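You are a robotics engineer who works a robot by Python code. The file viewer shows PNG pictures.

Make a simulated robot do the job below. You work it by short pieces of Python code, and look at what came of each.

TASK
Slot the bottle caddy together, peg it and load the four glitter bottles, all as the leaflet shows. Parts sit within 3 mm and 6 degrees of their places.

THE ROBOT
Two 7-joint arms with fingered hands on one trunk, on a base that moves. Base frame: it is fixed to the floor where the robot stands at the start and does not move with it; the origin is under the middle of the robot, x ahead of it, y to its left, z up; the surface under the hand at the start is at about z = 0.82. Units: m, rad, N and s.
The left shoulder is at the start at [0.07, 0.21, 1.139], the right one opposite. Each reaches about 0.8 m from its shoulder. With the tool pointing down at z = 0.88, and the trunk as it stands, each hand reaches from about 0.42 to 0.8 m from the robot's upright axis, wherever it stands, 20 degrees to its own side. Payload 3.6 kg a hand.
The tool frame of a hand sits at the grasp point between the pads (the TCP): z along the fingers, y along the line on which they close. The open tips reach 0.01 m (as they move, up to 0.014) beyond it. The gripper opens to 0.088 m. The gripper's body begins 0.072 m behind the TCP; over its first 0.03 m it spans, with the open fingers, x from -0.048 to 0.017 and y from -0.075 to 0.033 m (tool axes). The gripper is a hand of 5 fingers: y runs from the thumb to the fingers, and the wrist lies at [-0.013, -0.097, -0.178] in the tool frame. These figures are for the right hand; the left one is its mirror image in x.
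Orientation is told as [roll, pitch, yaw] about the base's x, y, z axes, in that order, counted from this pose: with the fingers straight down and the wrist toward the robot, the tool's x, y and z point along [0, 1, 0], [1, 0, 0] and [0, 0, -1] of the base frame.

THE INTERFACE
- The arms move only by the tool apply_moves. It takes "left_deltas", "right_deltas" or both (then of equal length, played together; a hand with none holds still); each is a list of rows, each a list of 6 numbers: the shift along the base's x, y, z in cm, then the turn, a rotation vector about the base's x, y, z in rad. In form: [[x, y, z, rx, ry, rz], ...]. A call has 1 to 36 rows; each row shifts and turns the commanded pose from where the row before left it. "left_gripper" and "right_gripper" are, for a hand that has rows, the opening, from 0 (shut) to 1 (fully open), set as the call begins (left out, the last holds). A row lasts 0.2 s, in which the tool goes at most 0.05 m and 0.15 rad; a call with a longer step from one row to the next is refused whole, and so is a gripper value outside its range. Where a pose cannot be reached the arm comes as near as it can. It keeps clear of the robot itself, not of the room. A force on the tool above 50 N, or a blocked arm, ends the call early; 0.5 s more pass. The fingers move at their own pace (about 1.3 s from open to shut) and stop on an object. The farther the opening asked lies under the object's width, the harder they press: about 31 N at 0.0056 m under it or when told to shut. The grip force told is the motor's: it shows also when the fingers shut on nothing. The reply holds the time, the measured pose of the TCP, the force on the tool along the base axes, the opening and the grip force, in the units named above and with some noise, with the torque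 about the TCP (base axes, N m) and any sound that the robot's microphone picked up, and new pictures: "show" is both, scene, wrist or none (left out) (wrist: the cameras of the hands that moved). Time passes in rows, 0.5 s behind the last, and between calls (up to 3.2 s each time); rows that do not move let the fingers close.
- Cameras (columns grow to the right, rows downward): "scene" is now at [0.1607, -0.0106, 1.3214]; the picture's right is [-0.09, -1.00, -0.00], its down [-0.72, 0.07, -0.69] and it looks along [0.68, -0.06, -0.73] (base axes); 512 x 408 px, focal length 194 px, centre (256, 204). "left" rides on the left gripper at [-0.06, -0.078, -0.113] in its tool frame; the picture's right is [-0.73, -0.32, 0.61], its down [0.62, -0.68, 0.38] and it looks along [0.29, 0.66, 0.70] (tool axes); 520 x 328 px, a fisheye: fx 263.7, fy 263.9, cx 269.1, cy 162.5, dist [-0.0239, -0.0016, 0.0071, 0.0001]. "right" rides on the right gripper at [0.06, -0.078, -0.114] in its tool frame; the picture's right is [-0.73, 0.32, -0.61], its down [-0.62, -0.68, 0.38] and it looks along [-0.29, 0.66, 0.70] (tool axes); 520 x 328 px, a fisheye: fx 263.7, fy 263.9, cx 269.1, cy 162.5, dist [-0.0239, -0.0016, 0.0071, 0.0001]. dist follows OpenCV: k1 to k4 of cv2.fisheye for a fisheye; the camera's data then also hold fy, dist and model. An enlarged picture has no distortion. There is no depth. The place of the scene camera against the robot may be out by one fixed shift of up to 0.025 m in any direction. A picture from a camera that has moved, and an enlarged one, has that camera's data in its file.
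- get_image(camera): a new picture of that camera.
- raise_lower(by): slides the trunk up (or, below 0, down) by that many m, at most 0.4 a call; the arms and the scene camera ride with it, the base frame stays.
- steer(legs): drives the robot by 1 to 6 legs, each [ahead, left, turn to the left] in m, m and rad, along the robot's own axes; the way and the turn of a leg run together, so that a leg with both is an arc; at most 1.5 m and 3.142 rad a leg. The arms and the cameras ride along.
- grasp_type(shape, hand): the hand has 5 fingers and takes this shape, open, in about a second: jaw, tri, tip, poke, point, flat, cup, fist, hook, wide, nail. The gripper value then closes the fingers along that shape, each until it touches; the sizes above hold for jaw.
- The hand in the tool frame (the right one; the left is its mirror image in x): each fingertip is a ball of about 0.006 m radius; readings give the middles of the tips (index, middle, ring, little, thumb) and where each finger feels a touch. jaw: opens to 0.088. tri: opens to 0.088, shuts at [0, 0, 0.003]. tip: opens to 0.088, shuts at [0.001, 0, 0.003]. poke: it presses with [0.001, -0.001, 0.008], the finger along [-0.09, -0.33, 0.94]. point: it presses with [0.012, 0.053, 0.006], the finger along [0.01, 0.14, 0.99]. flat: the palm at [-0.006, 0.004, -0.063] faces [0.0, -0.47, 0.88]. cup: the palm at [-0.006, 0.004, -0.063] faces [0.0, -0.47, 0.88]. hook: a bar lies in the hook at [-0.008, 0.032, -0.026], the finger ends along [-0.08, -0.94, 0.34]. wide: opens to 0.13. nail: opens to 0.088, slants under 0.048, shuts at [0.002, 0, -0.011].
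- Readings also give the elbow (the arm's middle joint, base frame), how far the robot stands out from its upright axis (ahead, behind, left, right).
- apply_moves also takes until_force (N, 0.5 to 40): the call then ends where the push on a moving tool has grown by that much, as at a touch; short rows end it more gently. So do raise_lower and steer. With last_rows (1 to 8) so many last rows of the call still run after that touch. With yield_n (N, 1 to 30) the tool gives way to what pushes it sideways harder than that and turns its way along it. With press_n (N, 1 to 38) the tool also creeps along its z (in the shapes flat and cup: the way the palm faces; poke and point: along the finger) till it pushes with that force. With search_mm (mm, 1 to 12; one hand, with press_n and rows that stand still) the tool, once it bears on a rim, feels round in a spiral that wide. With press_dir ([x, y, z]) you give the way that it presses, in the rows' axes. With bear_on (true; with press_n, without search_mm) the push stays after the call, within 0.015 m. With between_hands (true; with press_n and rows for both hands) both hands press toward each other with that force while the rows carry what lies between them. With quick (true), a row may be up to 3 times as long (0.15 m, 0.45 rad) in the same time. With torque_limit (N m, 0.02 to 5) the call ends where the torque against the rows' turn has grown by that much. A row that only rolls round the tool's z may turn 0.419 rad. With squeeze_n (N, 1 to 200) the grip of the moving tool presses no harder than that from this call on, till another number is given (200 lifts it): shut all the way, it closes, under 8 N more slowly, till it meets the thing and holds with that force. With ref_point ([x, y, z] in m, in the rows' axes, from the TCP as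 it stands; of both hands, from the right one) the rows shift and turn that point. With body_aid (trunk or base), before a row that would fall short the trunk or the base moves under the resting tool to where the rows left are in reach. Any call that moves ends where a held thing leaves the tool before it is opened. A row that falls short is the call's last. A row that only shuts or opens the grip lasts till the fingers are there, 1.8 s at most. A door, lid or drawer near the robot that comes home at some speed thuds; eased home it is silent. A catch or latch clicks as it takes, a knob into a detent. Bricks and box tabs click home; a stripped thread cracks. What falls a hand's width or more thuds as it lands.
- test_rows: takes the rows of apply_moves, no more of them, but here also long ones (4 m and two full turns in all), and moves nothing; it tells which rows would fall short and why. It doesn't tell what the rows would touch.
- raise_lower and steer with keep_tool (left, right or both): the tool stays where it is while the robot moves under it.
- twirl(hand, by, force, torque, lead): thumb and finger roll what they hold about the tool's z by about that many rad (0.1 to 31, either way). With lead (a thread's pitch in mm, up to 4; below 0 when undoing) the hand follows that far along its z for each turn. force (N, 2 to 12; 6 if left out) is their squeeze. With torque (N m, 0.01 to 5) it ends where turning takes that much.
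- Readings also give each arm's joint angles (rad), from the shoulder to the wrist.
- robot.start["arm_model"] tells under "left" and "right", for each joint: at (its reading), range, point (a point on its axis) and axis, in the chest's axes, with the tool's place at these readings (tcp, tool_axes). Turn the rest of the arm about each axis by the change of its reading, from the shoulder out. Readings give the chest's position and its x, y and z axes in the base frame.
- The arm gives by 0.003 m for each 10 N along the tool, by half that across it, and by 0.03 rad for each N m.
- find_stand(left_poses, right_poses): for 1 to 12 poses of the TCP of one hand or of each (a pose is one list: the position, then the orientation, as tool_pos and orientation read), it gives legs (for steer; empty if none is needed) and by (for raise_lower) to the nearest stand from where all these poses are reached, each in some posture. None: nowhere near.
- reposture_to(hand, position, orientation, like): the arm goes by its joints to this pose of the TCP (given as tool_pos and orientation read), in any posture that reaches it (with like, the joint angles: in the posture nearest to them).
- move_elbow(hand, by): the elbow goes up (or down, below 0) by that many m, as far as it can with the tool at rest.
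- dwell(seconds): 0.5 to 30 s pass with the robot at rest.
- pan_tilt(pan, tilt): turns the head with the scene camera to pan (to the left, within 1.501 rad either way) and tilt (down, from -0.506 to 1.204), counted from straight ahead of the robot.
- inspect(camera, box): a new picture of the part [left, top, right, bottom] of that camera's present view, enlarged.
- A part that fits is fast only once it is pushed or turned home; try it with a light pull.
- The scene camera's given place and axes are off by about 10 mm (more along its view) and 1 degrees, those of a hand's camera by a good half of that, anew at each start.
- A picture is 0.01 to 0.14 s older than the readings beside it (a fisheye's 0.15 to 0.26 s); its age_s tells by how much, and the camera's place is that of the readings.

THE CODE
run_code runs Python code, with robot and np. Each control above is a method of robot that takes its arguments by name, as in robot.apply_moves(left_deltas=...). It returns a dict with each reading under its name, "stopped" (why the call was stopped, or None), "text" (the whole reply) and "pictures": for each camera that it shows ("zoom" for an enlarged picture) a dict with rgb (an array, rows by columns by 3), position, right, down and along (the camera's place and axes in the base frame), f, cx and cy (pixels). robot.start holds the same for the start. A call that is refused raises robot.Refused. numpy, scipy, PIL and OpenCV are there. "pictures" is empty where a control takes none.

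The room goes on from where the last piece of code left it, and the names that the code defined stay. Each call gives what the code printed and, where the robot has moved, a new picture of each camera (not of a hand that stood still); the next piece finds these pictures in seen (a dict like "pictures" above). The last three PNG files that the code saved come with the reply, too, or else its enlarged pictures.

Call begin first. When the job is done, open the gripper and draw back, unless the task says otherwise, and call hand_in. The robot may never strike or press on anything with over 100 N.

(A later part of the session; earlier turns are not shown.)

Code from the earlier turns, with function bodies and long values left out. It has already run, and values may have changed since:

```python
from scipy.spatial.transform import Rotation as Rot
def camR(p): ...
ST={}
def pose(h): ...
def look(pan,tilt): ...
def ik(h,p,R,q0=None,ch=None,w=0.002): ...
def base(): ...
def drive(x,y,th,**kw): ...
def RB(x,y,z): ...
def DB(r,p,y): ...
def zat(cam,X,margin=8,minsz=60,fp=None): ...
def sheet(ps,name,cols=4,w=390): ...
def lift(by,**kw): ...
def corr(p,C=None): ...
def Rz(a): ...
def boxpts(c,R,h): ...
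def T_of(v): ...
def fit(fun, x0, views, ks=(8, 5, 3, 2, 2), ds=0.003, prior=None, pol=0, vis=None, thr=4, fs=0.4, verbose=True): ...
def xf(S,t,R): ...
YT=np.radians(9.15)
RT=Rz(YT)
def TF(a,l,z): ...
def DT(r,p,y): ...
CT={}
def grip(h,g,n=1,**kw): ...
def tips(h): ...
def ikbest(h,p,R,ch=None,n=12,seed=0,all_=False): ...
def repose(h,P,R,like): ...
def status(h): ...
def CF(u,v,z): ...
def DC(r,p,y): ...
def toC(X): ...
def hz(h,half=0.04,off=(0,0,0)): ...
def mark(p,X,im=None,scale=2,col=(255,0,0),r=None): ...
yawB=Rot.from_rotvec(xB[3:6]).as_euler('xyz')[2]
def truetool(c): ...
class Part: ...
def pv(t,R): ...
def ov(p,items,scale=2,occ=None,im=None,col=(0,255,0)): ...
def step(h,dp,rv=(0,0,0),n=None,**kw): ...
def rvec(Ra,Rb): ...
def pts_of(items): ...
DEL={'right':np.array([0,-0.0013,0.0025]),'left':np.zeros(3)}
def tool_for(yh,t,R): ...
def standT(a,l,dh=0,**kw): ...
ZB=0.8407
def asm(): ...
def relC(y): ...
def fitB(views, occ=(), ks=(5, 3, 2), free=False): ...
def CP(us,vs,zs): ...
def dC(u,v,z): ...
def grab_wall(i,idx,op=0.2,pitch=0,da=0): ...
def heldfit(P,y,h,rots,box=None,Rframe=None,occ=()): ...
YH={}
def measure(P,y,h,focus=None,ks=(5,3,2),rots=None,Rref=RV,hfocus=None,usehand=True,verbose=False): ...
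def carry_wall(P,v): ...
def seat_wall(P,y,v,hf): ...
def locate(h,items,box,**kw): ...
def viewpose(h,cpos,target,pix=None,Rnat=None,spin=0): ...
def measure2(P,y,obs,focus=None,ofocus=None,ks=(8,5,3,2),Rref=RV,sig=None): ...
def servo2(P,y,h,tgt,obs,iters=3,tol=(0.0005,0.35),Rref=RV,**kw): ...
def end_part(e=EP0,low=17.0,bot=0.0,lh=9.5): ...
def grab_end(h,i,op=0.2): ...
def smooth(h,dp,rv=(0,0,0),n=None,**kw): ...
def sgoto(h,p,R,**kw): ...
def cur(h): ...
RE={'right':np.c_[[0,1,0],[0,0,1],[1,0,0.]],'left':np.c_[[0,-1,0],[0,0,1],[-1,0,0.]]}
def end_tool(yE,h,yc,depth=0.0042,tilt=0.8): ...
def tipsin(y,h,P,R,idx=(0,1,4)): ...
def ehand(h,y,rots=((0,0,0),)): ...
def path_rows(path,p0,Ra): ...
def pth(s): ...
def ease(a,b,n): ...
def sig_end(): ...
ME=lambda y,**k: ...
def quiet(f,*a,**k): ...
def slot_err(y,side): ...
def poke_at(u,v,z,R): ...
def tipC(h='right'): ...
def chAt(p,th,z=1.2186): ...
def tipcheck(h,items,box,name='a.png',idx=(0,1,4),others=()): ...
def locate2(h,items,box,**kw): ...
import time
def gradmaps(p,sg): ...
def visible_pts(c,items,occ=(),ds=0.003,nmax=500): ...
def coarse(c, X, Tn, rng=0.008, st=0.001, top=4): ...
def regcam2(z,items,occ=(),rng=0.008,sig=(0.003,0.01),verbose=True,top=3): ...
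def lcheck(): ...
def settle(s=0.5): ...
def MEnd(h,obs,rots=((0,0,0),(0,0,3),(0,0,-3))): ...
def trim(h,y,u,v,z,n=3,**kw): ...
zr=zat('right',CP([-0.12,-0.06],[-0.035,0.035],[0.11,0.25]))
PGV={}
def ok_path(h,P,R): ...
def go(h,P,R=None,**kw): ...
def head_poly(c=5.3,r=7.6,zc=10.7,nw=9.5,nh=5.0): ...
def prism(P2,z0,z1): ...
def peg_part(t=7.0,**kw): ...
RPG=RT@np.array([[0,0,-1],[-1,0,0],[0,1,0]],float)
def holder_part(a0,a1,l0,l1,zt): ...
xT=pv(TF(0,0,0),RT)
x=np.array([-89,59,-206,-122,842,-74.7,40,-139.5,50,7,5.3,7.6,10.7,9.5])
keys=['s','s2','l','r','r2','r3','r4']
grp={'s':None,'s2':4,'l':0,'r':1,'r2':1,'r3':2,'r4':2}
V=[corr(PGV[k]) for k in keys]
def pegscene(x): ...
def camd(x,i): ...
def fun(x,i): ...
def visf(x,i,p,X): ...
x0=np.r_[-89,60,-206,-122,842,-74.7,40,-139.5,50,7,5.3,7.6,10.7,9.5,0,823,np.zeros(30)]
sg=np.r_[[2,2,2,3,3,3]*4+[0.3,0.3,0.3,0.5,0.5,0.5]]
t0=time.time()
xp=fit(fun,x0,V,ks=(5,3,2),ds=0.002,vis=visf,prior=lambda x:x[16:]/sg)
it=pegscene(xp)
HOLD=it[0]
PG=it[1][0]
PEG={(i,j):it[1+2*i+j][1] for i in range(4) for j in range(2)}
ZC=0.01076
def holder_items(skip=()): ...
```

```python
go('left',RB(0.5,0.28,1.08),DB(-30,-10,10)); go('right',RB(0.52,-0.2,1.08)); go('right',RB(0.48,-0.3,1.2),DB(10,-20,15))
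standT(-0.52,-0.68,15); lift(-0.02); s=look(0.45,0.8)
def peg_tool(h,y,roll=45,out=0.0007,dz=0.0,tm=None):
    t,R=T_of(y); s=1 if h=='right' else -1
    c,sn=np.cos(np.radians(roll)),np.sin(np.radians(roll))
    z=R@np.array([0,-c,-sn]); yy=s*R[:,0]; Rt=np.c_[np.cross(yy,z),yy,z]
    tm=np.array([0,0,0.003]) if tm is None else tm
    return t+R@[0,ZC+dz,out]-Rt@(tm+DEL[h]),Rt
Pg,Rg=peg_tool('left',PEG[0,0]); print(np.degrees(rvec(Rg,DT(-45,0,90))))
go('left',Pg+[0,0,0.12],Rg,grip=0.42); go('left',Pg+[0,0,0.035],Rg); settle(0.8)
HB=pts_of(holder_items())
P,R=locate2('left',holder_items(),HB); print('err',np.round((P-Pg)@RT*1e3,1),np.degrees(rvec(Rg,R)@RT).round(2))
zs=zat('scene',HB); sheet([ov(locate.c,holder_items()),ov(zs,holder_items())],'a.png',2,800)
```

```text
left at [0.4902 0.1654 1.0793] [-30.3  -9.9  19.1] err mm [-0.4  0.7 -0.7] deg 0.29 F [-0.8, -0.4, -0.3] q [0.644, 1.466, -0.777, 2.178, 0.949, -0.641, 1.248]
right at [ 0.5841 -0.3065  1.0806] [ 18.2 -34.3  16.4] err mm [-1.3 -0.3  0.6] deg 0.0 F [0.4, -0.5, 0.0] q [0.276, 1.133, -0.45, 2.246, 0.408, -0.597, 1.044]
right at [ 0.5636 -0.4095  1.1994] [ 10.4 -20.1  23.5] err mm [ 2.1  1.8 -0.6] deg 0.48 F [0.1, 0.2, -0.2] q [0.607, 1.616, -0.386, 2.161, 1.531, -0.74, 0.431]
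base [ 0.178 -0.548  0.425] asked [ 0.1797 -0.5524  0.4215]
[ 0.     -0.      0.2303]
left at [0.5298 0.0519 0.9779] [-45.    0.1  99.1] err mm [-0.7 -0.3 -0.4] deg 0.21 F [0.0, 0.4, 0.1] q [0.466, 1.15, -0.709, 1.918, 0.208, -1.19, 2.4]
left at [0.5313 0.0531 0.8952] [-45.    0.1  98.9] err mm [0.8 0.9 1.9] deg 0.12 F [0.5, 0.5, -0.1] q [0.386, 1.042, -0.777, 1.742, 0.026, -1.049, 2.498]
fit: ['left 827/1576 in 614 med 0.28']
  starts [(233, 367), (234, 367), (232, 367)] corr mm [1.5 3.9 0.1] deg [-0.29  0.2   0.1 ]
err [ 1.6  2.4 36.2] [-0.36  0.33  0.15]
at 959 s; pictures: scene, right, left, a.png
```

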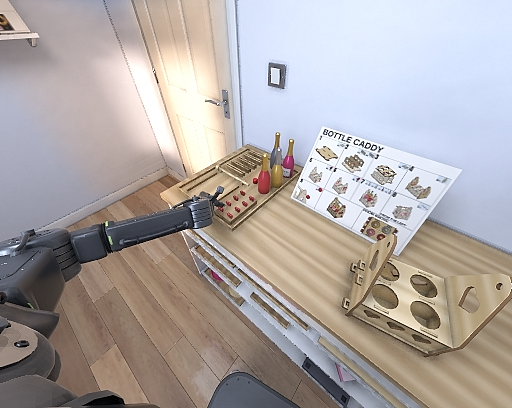

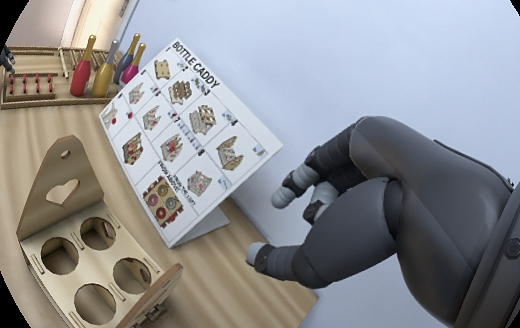

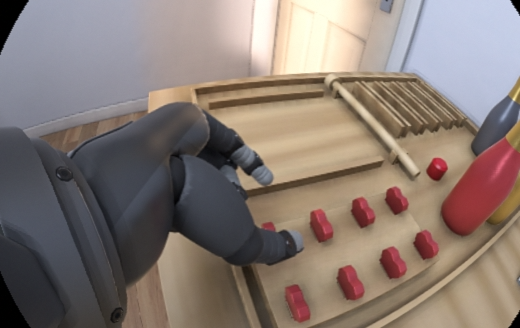

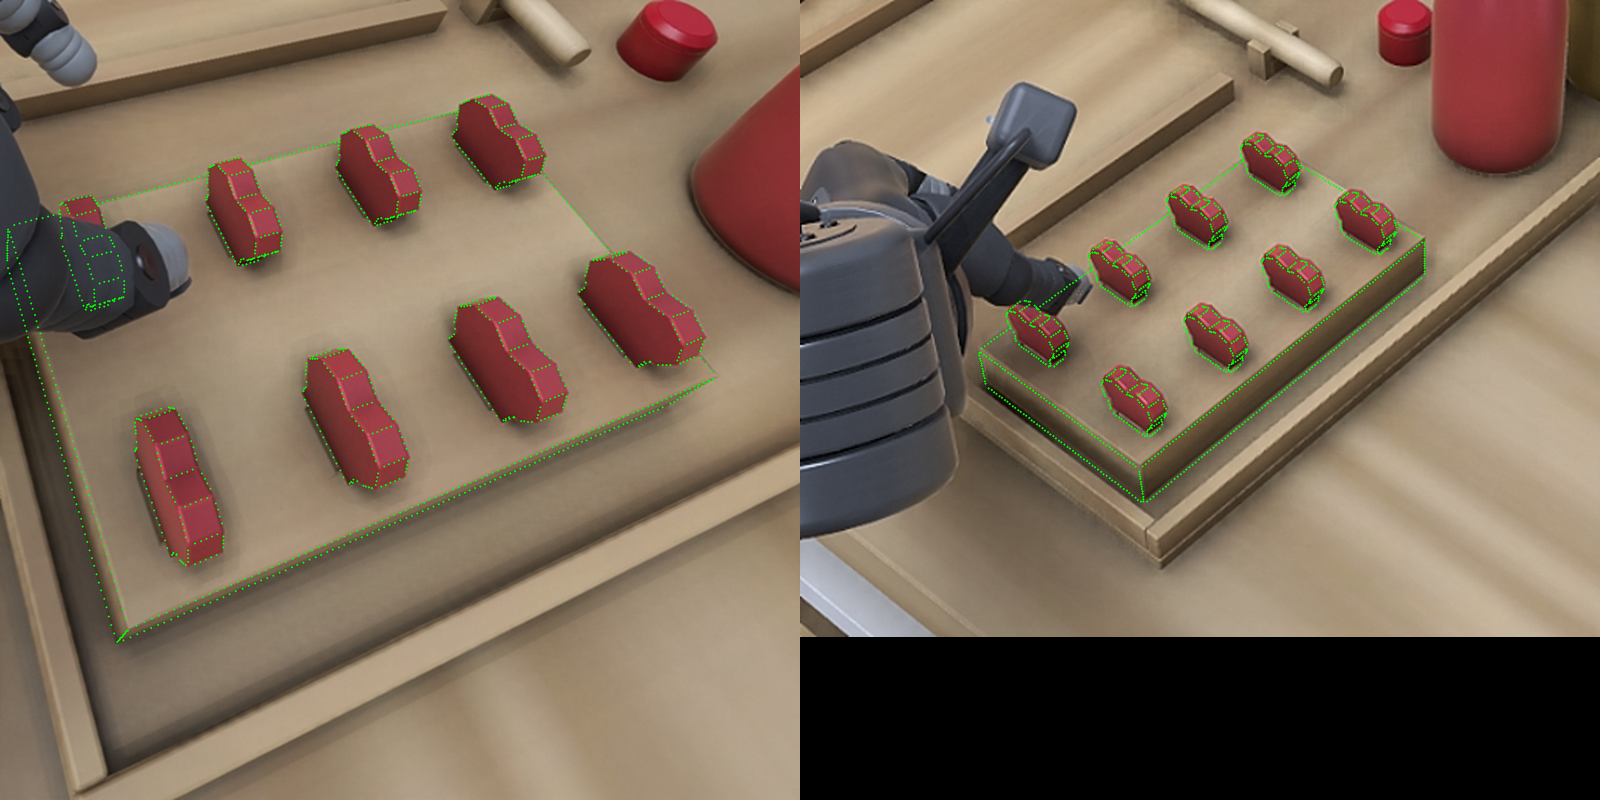

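```python
def pegcheck(h,key,items,name='a.png',extra=()):
    settle(0.7); y=PEG[key]
    P,R=locate2(h,items,pts_of(items),verbose=False); s,M=fit.last; n=sum(len(m[1]) for m in M)
    print('med %.2f'%np.median(abs(s.fun[:n])),'err',np.round((P-Pg)@RT*1e3,1),np.degrees(rvec(Rg,R)@RT).round(2),'tips in peg',tipsin(y,h,P,R,(0,4)))
    return P,R
def pegviews(h,y,P,R,name='a.png',cams=('scene',)):
    W=P+(tips(h)[[0,4]]+DEL[h])@R.T; pts=np.r_[pts_of([(PG,y)]),W+0.008,W-0.008]
    zh=corr(zat(h,pts,margin=4)); c=dict(zh); Ph,Rh=truetool(zh); dR=R@Rh.T
    c['position']=P+R@CT[h][0]; c['right'],c['down'],c['along']=(dR@camR(zh)).T
    V=[c]+[zat(k,pts,margin=4,minsz=40) for k in cams]; pegviews.v=V
    sheet([mark(p,W,im=ov(p,[(PG,y)]),r=0.006) for p in V],name,2,800)
step('left',Pg+[0,0,0.016]-P,rvec(R,Rg),n=4); P,R=pegcheck('left',(0,0),holder_items())
r=step('left',Pg-P,n=5,until_force=3); print(r['stopped']); P,R=pegcheck('left',(0,0),holder_items()); pegviews('left',PEG[0,0],P,R); status('left')
```

```text
med 0.28 err [ 0.1 -0.1 15.4] [-0.01 -0.01 -0.36] tips in peg [[-25.1, 25.4, -0.6], [25.0, 26.8, 2.0]]
None
med 0.26 err [-0.7  0.5  0.1] [ 0.03  0.03 -0.35] tips in peg [[-25.7, 10.1, 0.2], [24.4, 11.4, 2.8]]
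left pos [0.5295 0.05   0.8592] ori [-45.1  -0.2  98.3] F [0.01, 0.07, -0.03] T [0.01, 0.03, 0.0] gap 0.0354 grip 0.0 touch None
at 964 s; pictures: scene, left, a.png
```

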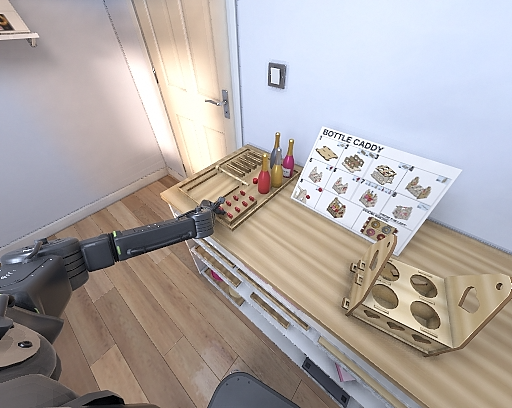

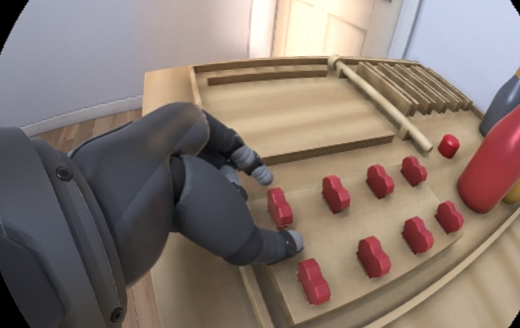

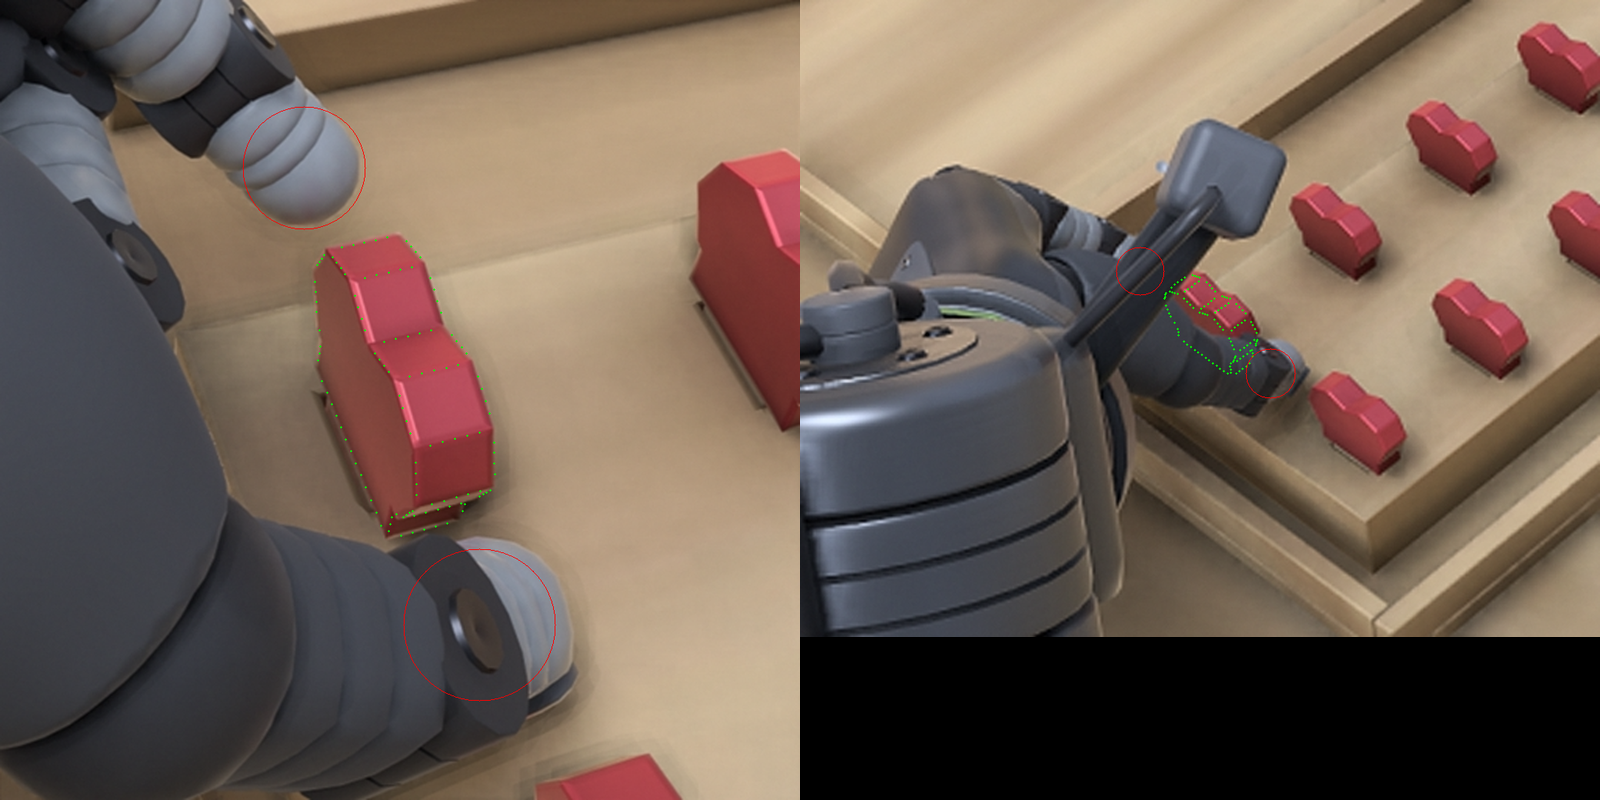

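```python
step('left',RT@[0.0004,-0.0004,0],n=2)
r=grip('left',0.0,n=3,squeeze_n=4); settle(1.0); status('left')
P,R=pegcheck('left',(0,0),holder_items([(0,0)])); pegviews('left',PEG[0,0],P,R)
```

```text
left pos [0.5283 0.0491 0.8574] ori [-45.1  -0.2  98.3] F [-0.08, -0.03, 0.17] T [-0.03, 0.0, 0.0] gap 0.0202 grip 3.9 touch [[-0.0008, 0.012, 0.0033], None, None, None, [-0.0002, -0.0121, 0.0024]]
med 0.28 err [-0.4 -0.1 -0.6] [ 0.01 -0.02 -0.35] tips in peg [[-14.8, 9.9, 0.6], [18.4, 9.8, 1.9]]
at 967 s; pictures: scene, left, a.png
```

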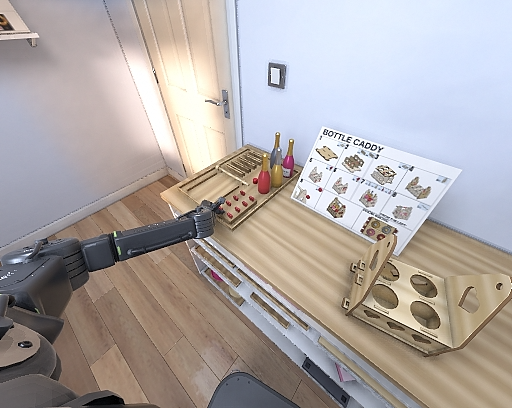

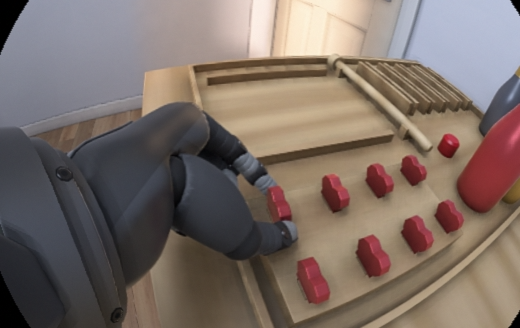

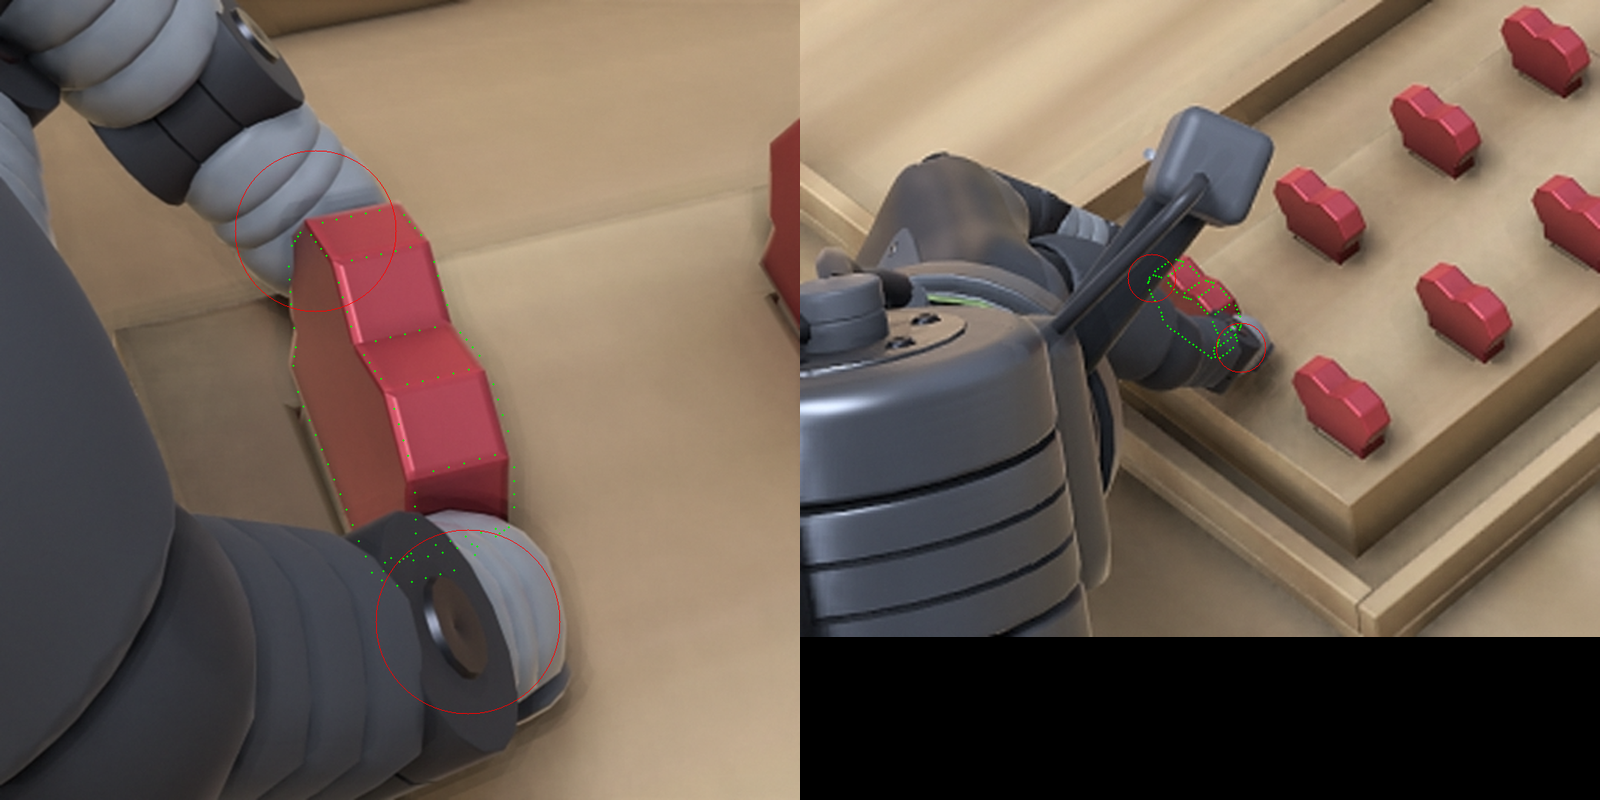

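```python
YH['left']=pv(R.T@(T_of(PEG[0,0])[0]-P),R.T@T_of(PEG[0,0])[1]); YH0=YH['left'].copy()
r=smooth('left',[0,0,0.03],n=10,until_force=4); print(r['stopped']); settle(0.5); status('left'); z1=hz('left',0.03)
smooth('left',[0,0,0.04],n=6)
Pt,Rt=tool_for(YH['left'],CF(-0.17,-0.07,0.93),Rz(yawB)@RE['left']); print(ok_path('left',Pt,Rt)[0]); sgoto('left',Pt,Rt,n=28)
s=look(-0.1,0.9)
Pv,Rv=viewpose('right',CF(-0.03,-0.27,0.95),CF(-0.11,-0.06,0.87),Rnat=DC(30,-35,0)); print(toC(Pv),ok_path('right',Pv,Rv),ikbest('right',Pv,Rv))
settle(0.5); status('left'); y=cur('left'); pts=boxpts(T_of(y)[0],np.eye(3),[0.02]*3)
sheet([z1,zat('left',pts),zat('scene',pts),zat('right',pts)],'a.png',2,800)
```

```text
None
left pos [0.5298 0.0501 0.8886] ori [-45.1  -0.2  98.3] F [-0.06, 0.12, -0.16] T [0.01, -0.04, 0.01] gap 0.0188 grip 3.2 touch [[-0.001, 0.0115, 0.0025], None, None, None, [-0.001, -0.0129, 0.0024]]
True
left err [0.6 0.4 0.6] 0.44 q [0.668, 0.773, -1.215, 2.189, 0.353, -0.808, 1.682]
[-0.013  -0.1369  0.8923] (False, 'right hand would fall short: row 4, 5 (row 4: joint 4 at its end (1 is at the shoulder); short by 0.019 m and 0.017 rad; another posture of the arm reaches the last pose; with body_aid the robot looks for a place from which the rows are in reach)\nright fingertips at the last pose, as now bent (base frame): [[0.579, -0.544, 0.902], [0.55, -0.58, 0.917], [0.553, -0.595, 0.915], [0.555, -0.607, 0.915], [0.549, -0.553, 0.879]]') (np.float64(0.21722102686549238), array([-0.2627,  1.0829, -0.8727,  2.296 , -1.1769, -0.8324,  2.1969]), array([ 0.0431, -0.4703, -0.1622]))
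left pos [ 0.5692 -0.3767  0.9466] ori [-44.9  -0.2  21. ] F [0.14, 0.0, -0.02] T [0.01, 0.0, 0.02] gap 0.0184 grip 2.7 touch [[-0.0004, 0.0127, 0.0033], None, None, None, [-0.0007, -0.0124, 0.0008]]
at 980 s; pictures: scene, left, a.png
```

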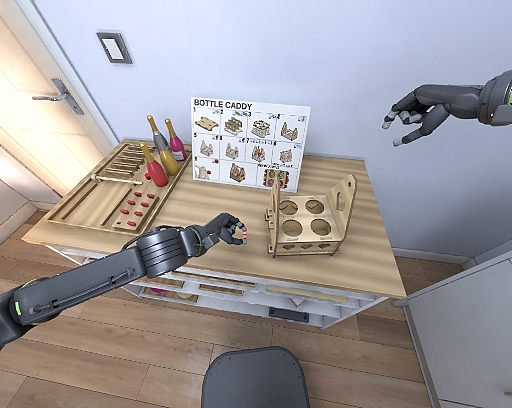

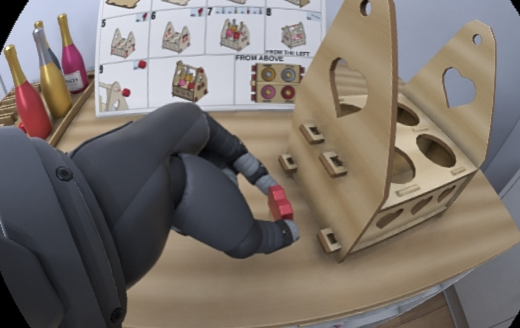

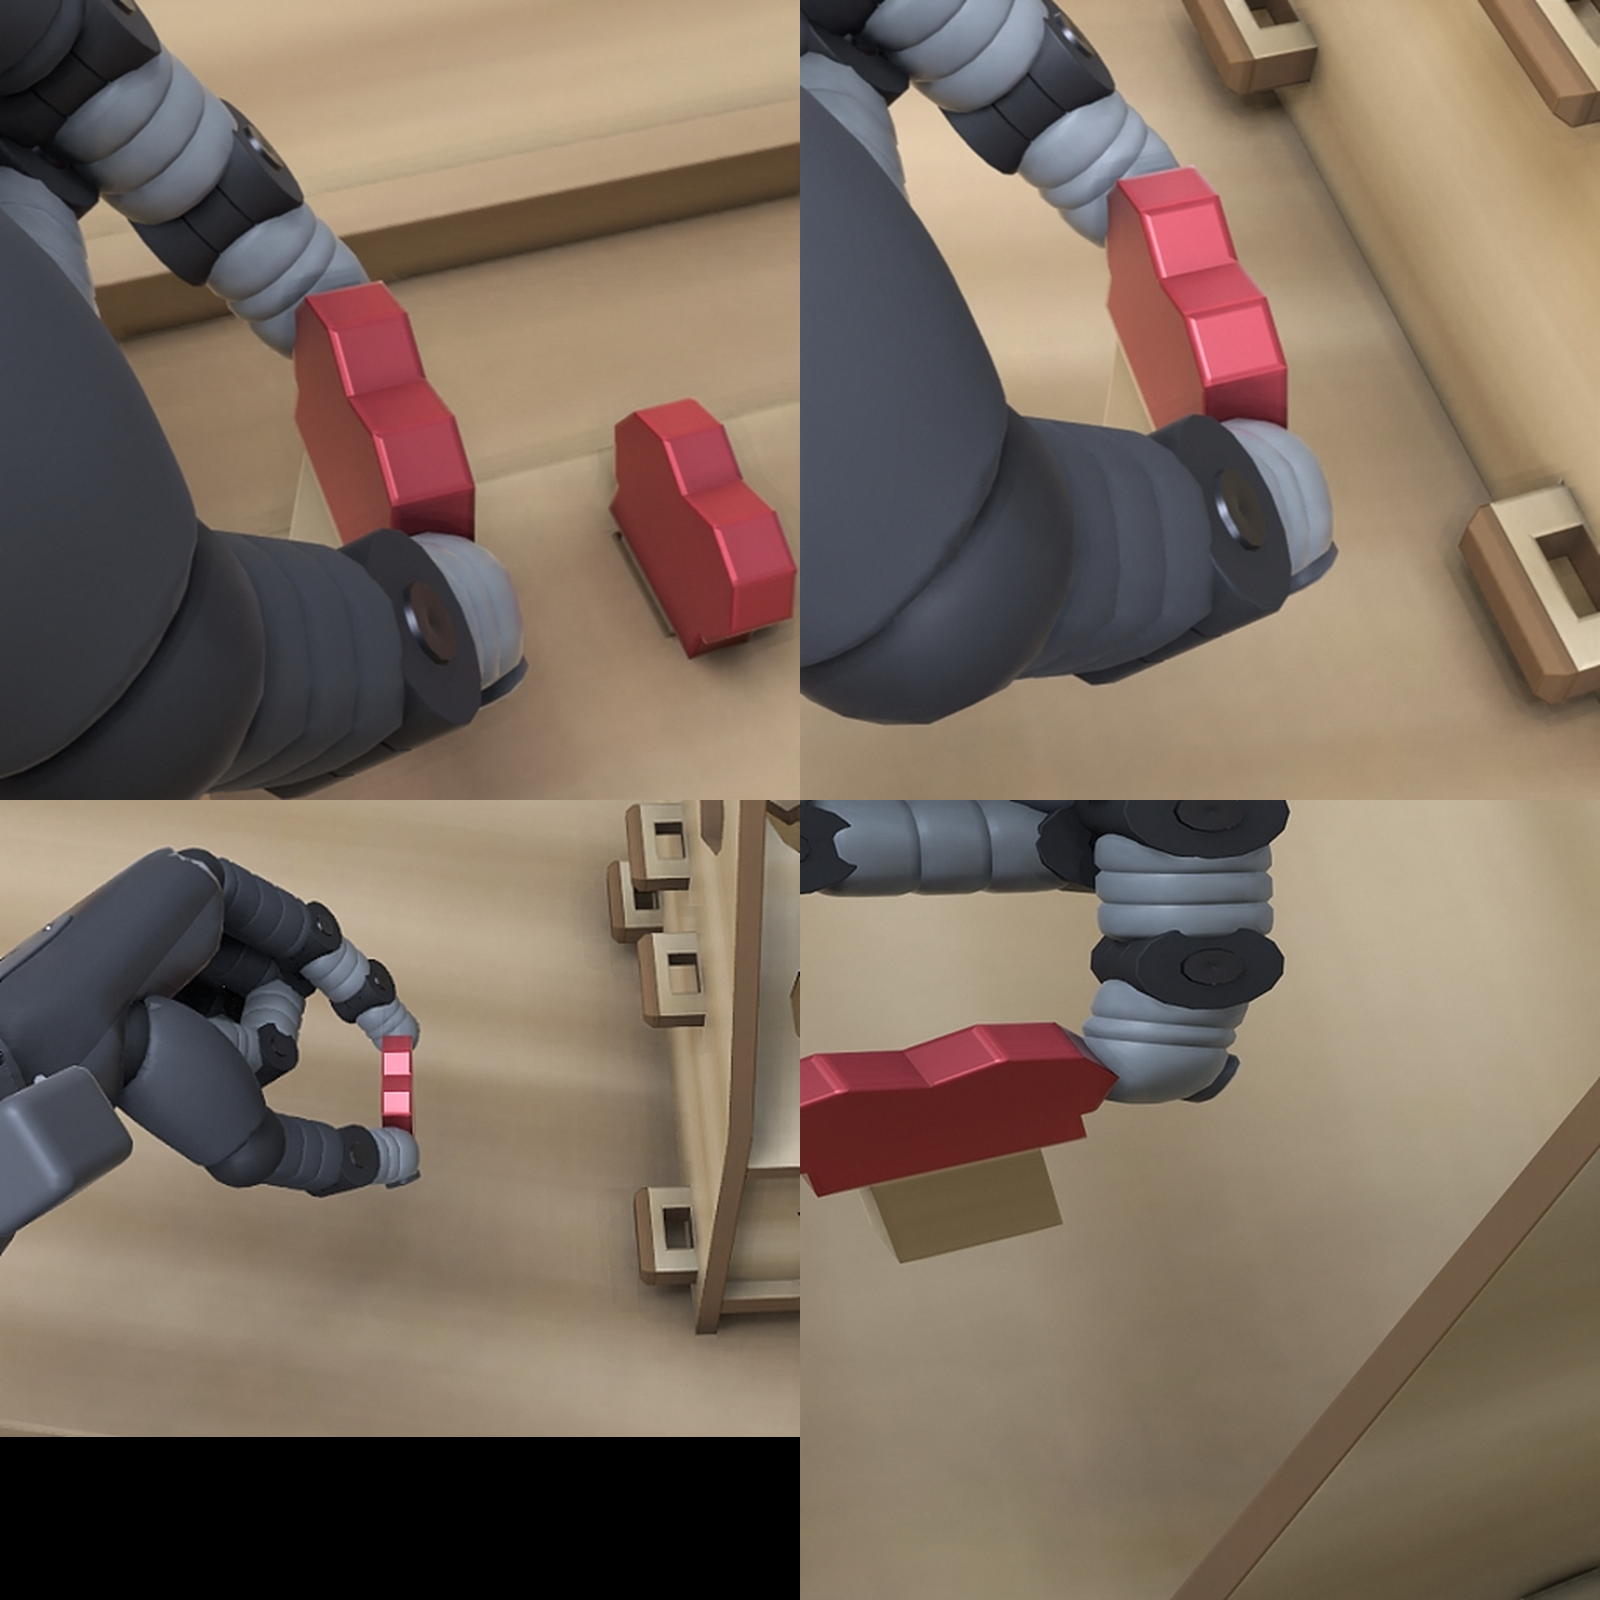

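```python
print(toC(np.r_[base()[:2],0]))
standT(-0.56,-0.69,12)
Pv,Rv=viewpose('right',CF(-0.02,-0.28,0.93),CF(-0.11,-0.06,0.87),Rnat=DC(30,-35,0)); print(toC(Pv),ikbest('right',Pv,Rv))
go('right',CF(0.24,-0.15,1.02),DC(30,-25,0)); go('right',CF(0.1,-0.16,0.93),Rv); go('right',Pv,Rv); 
Pt,Rt=tool_for(YH['left'],CF(-0.125,-0.058,0.885),Rz(yawB)@RE['left']); sgoto('left',Pt,Rt,n=10); s=look(-0.05,0.85); settle(0.6)
status('left'); y=cur('left'); pts=boxpts(T_of(y)[0],np.eye(3),[0.022]*3)
zs=zat('scene',pts_of(asm()),margin=2); fitB([zs])
zr=zat('right',pts); sheet([zat('left',pts),zr,zat('scene',pts),zat('right',pts_of(asm()))],'a.png',2,800)
```

```text
[-0.1534 -0.4959  0.    ]
base [ 0.1403 -0.5665  0.372 ] asked [ 0.1418 -0.5686  0.3691]
[-0.0082 -0.1422  0.883 ] (np.float64(0.3884504947460501), array([-0.0918,  0.9807, -0.9289,  2.1248, -1.2927, -0.7082,  2.3327]), array([ 0.0675, -0.4518, -0.1902]))
right at [ 0.6395 -0.7931  1.0199] [ 30.  -25.2  20.7] err mm [-2.3 -1.6 -0.1] deg 0.32 F [-0.3, 0.5, 0.4] q [1.733, 2.059, -2.107, 2.112, 2.538, -0.318, -0.843]
Traceback (most recent call last):
  File "code156", line 4, in <module>
    go('right',CF(0.24,-0.15,1.02),DC(30,-25,0)); go('right',CF(0.1,-0.16,0.93),Rv); go('right',Pv,Rv);
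                                                  ~~^^^^^^^^^^^^^^^^^^^^^^^^^^^^^^^
  File "code147", line 6, in go
    if not ok: raise Exception('unreachable: '+t[:300])
               ^^^^^^^^^^^^^^^^^^^^^^^^^^^^^^^^^^^^^^^^
Exception: unreachable: right hand would fall short: row 2, 3, 4 (row 2: joint 3 at its end (1 is at the shoulder); short by 0.007 m and 0.017 rad; another posture of the arm reaches the last pose; with body_aid the robot looks for a place from which the rows are in reach)
right fingertips at the last pose, as now bent (ba
at 983 s; pictures: scene, right, left
```

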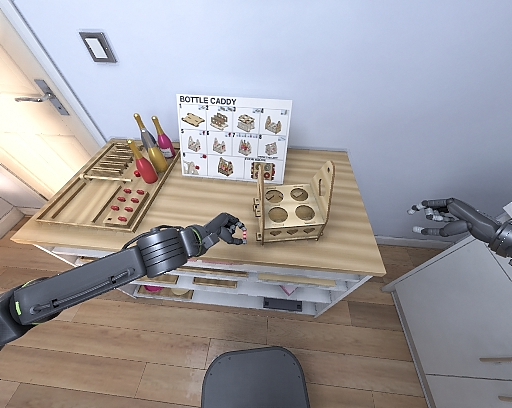

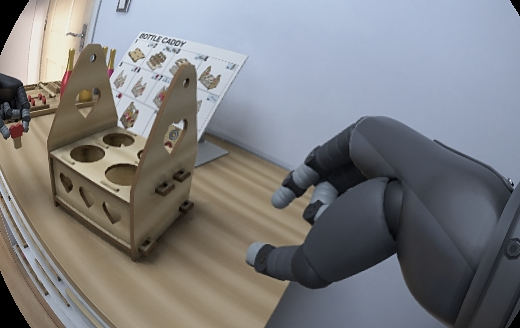

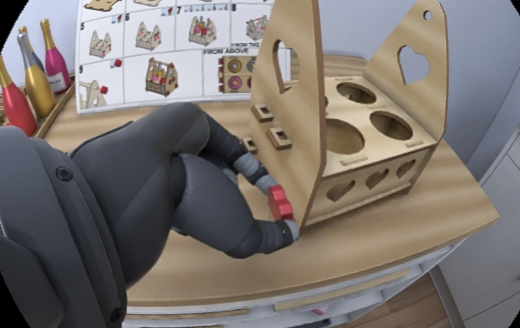

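```python
print(toC(pose('left')[0]),ST['right_elbow'])
Pa=CF(0.2,-0.19,1.0)
o=ikbest('right',Pa,Rv,all_=True,n=16)
for m,q,e in o[:5]: print(round(m,2),q.round(2))
q=np.array([-0.09,0.98,-0.93,2.12,-1.29,-0.71,2.33])
for f in np.linspace(0,1,6):
    q,e1,e2=ik('right',Pv+f*(Pa-Pv),Rv,q); print(q.round(2),round(e1*1e3,1))
```

```text
[-0.143  -0.1109  0.9467] [0.2749, -1.0455, 1.2039]
0.27 [ 0.47  1.89 -1.56  2.25  1.43  0.9   0.17]
0.27 [-0.84  0.46  0.71  2.25 -1.17  0.56  2.36]
0.27 [-0.62  0.23  0.8   2.25  1.73 -0.87 -0.65]
0.04 [ 0.6   1.89 -1.66  2.25 -1.74 -0.86 -2.97]
[-0.09  0.98 -0.93  2.13 -1.29 -0.71  2.33] 0.0
[-0.14  1.17 -0.89  2.21 -1.32 -0.74  2.47] 0.0
[-0.19  1.37 -0.88  2.26 -1.38 -0.81  2.66] 0.0
[-0.21  1.59 -0.91  2.29 -1.45 -0.92  2.87] 0.0
[ 0.83  1.75 -1.9   2.31 -1.53 -0.83  2.98] 3.8
[ 1.43  2.02 -2.28  2.36 -1.57 -0.5   2.98] 12.6
at 983 s; pictures: none, as the robot has not moved
```

```python
step('left',dC(-0.04,-0.02,0.0),n=6)
b0=base().copy(); bk=-0.22*np.array([np.cos(b0[2]),np.sin(b0[2]),0])
drive(b0[0]+bk[0],b0[1]+bk[1],b0[2])
Pa=Pv+dC(0.03,-0.02,0.05)+bk
o=[x for x in ikbest('right',Pa,Rv,all_=True,n=16) if x[1][4]<0 and x[1][6]>0 and x[1][2]<0]; print([x[1].round(2) for x in o])
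repose('right',Pa,Rv,o[0][1]); drive(*b0); print(toC(pose('right')[0]),toC(pose('left')[0])); status('left')
```

```text
base [-0.064  -0.6496  0.368 ] asked [-0.0647 -0.6465  0.372 ]
[array([-0.02,  1.24, -1.05,  2.33, -1.24, -0.85,  2.4 ]), array([-0.68,  0.59, -0.11,  2.33, -0.63, -0.15,  1.43]), array([-0.69,  0.54, -0.08,  2.33, -0.32, -0.13,  1.1 ])]
right [0.3472, -0.6712, 0.9324] [ 31.5 -40.2  15.8] [-0.056, 1.237, -1.005, 2.325, -1.239, -0.829, 2.395] elbow [0.1892, -1.0769, 1.1172]
base [ 0.1393 -0.5595  0.373 ] asked [ 0.1403 -0.5665  0.372 ]
[ 0.0164 -0.1593  0.9323] [-0.1877 -0.1285  0.9464]
left pos [ 0.5088 -0.3844  0.9464] ori [-44.9  -0.2  18.2] F [0.7, -0.2, 0.1] T [0.04, 0.04, 0.01] gap 0.0185 grip 2.4 touch [[-0.0006, 0.0125, 0.0031], None, None, None, [-0.0009, -0.0125, 0.0012]]
at 994 s; pictures: scene, right, left
```

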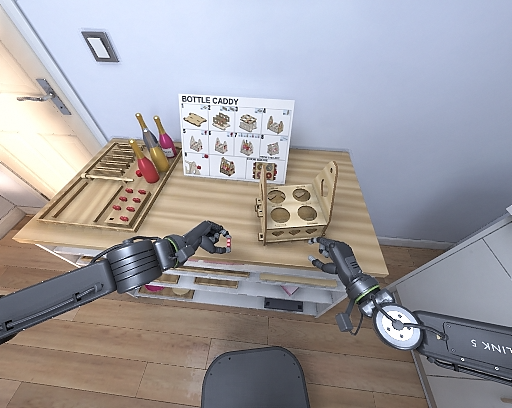

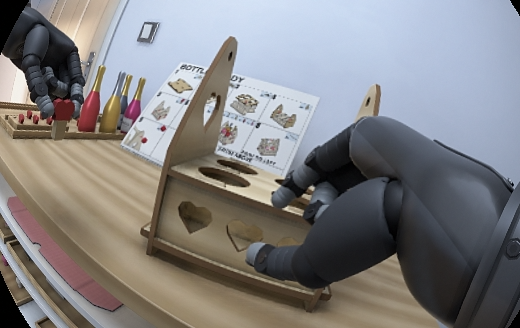

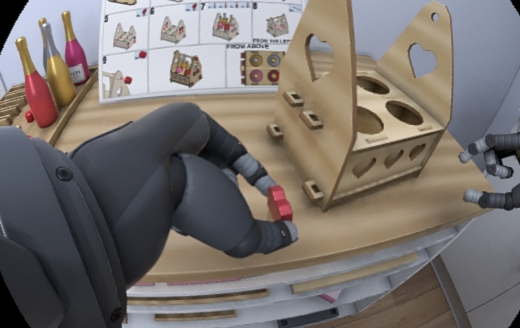

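```python
settle(0.5); y=cur('left'); pts=boxpts(T_of(y)[0],np.eye(3),[0.02]*3); zA=zat('right',pts,margin=0,minsz=50); zAl=zat('left',pts); zAs=zat('scene',pts,margin=0,minsz=40)
Pv,Rv=viewpose('right',CF(-0.105,-0.30,0.92),CF(-0.11,-0.06,0.87),Rnat=DC(30,-35,0)); print(toC(Pv),ok_path('right',Pv,Rv)[0])
Pt,Rt=tool_for(YH['left'],CF(-0.125,-0.058,0.885),Rz(yawB)@RE['left']); sgoto('left',Pt,Rt,n=12)
go('right',Pv,Rv); settle(0.7); status('left'); y=cur('left'); pts=boxpts(T_of(y)[0],np.eye(3),[0.022]*3)
zs=zat('scene',pts_of(asm()),margin=2); fitB([zs])
zr=zat('right',np.r_[pts,CP([-0.11,-0.085],[-0.08],[-0.01])]); sheet([zA,zr,zat('left',pts),zat('right',pts_of(asm()))],'a.png',2,800)
```

```text
[-0.0433 -0.1725  0.8844] True
left err [ 0.3 -1.6 -0.6] 0.21 q [0.653, 0.613, -1.204, 1.906, 0.333, -0.709, 1.628]
right at [ 0.5201 -0.5354  0.8857] [ 26.  -44.9  -0.5] err mm [ 0.7 -0.4  1.3] deg 0.16 F [0.5, -0.6, 0.0] q [-0.134, 0.719, -1.089, 2.15, -1.347, -1.199, 1.993]
left pos [ 0.5967 -0.4165  0.9007] ori [-44.9  -0.1  20.5] F [0.03, 0.54, -0.15] T [0.01, -0.01, -0.01] gap 0.0171 grip 2.8 touch [[-0.0009, 0.0116, 0.0033], None, None, None, [-0.0009, -0.0125, 0.0012]]
fit: ['scene 2822/6161 in 2557 med 0.22']
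caddy moved [ 0.77 -0.12] mm 0.01 deg
at 999 s; pictures: scene, right, left, a.png
```

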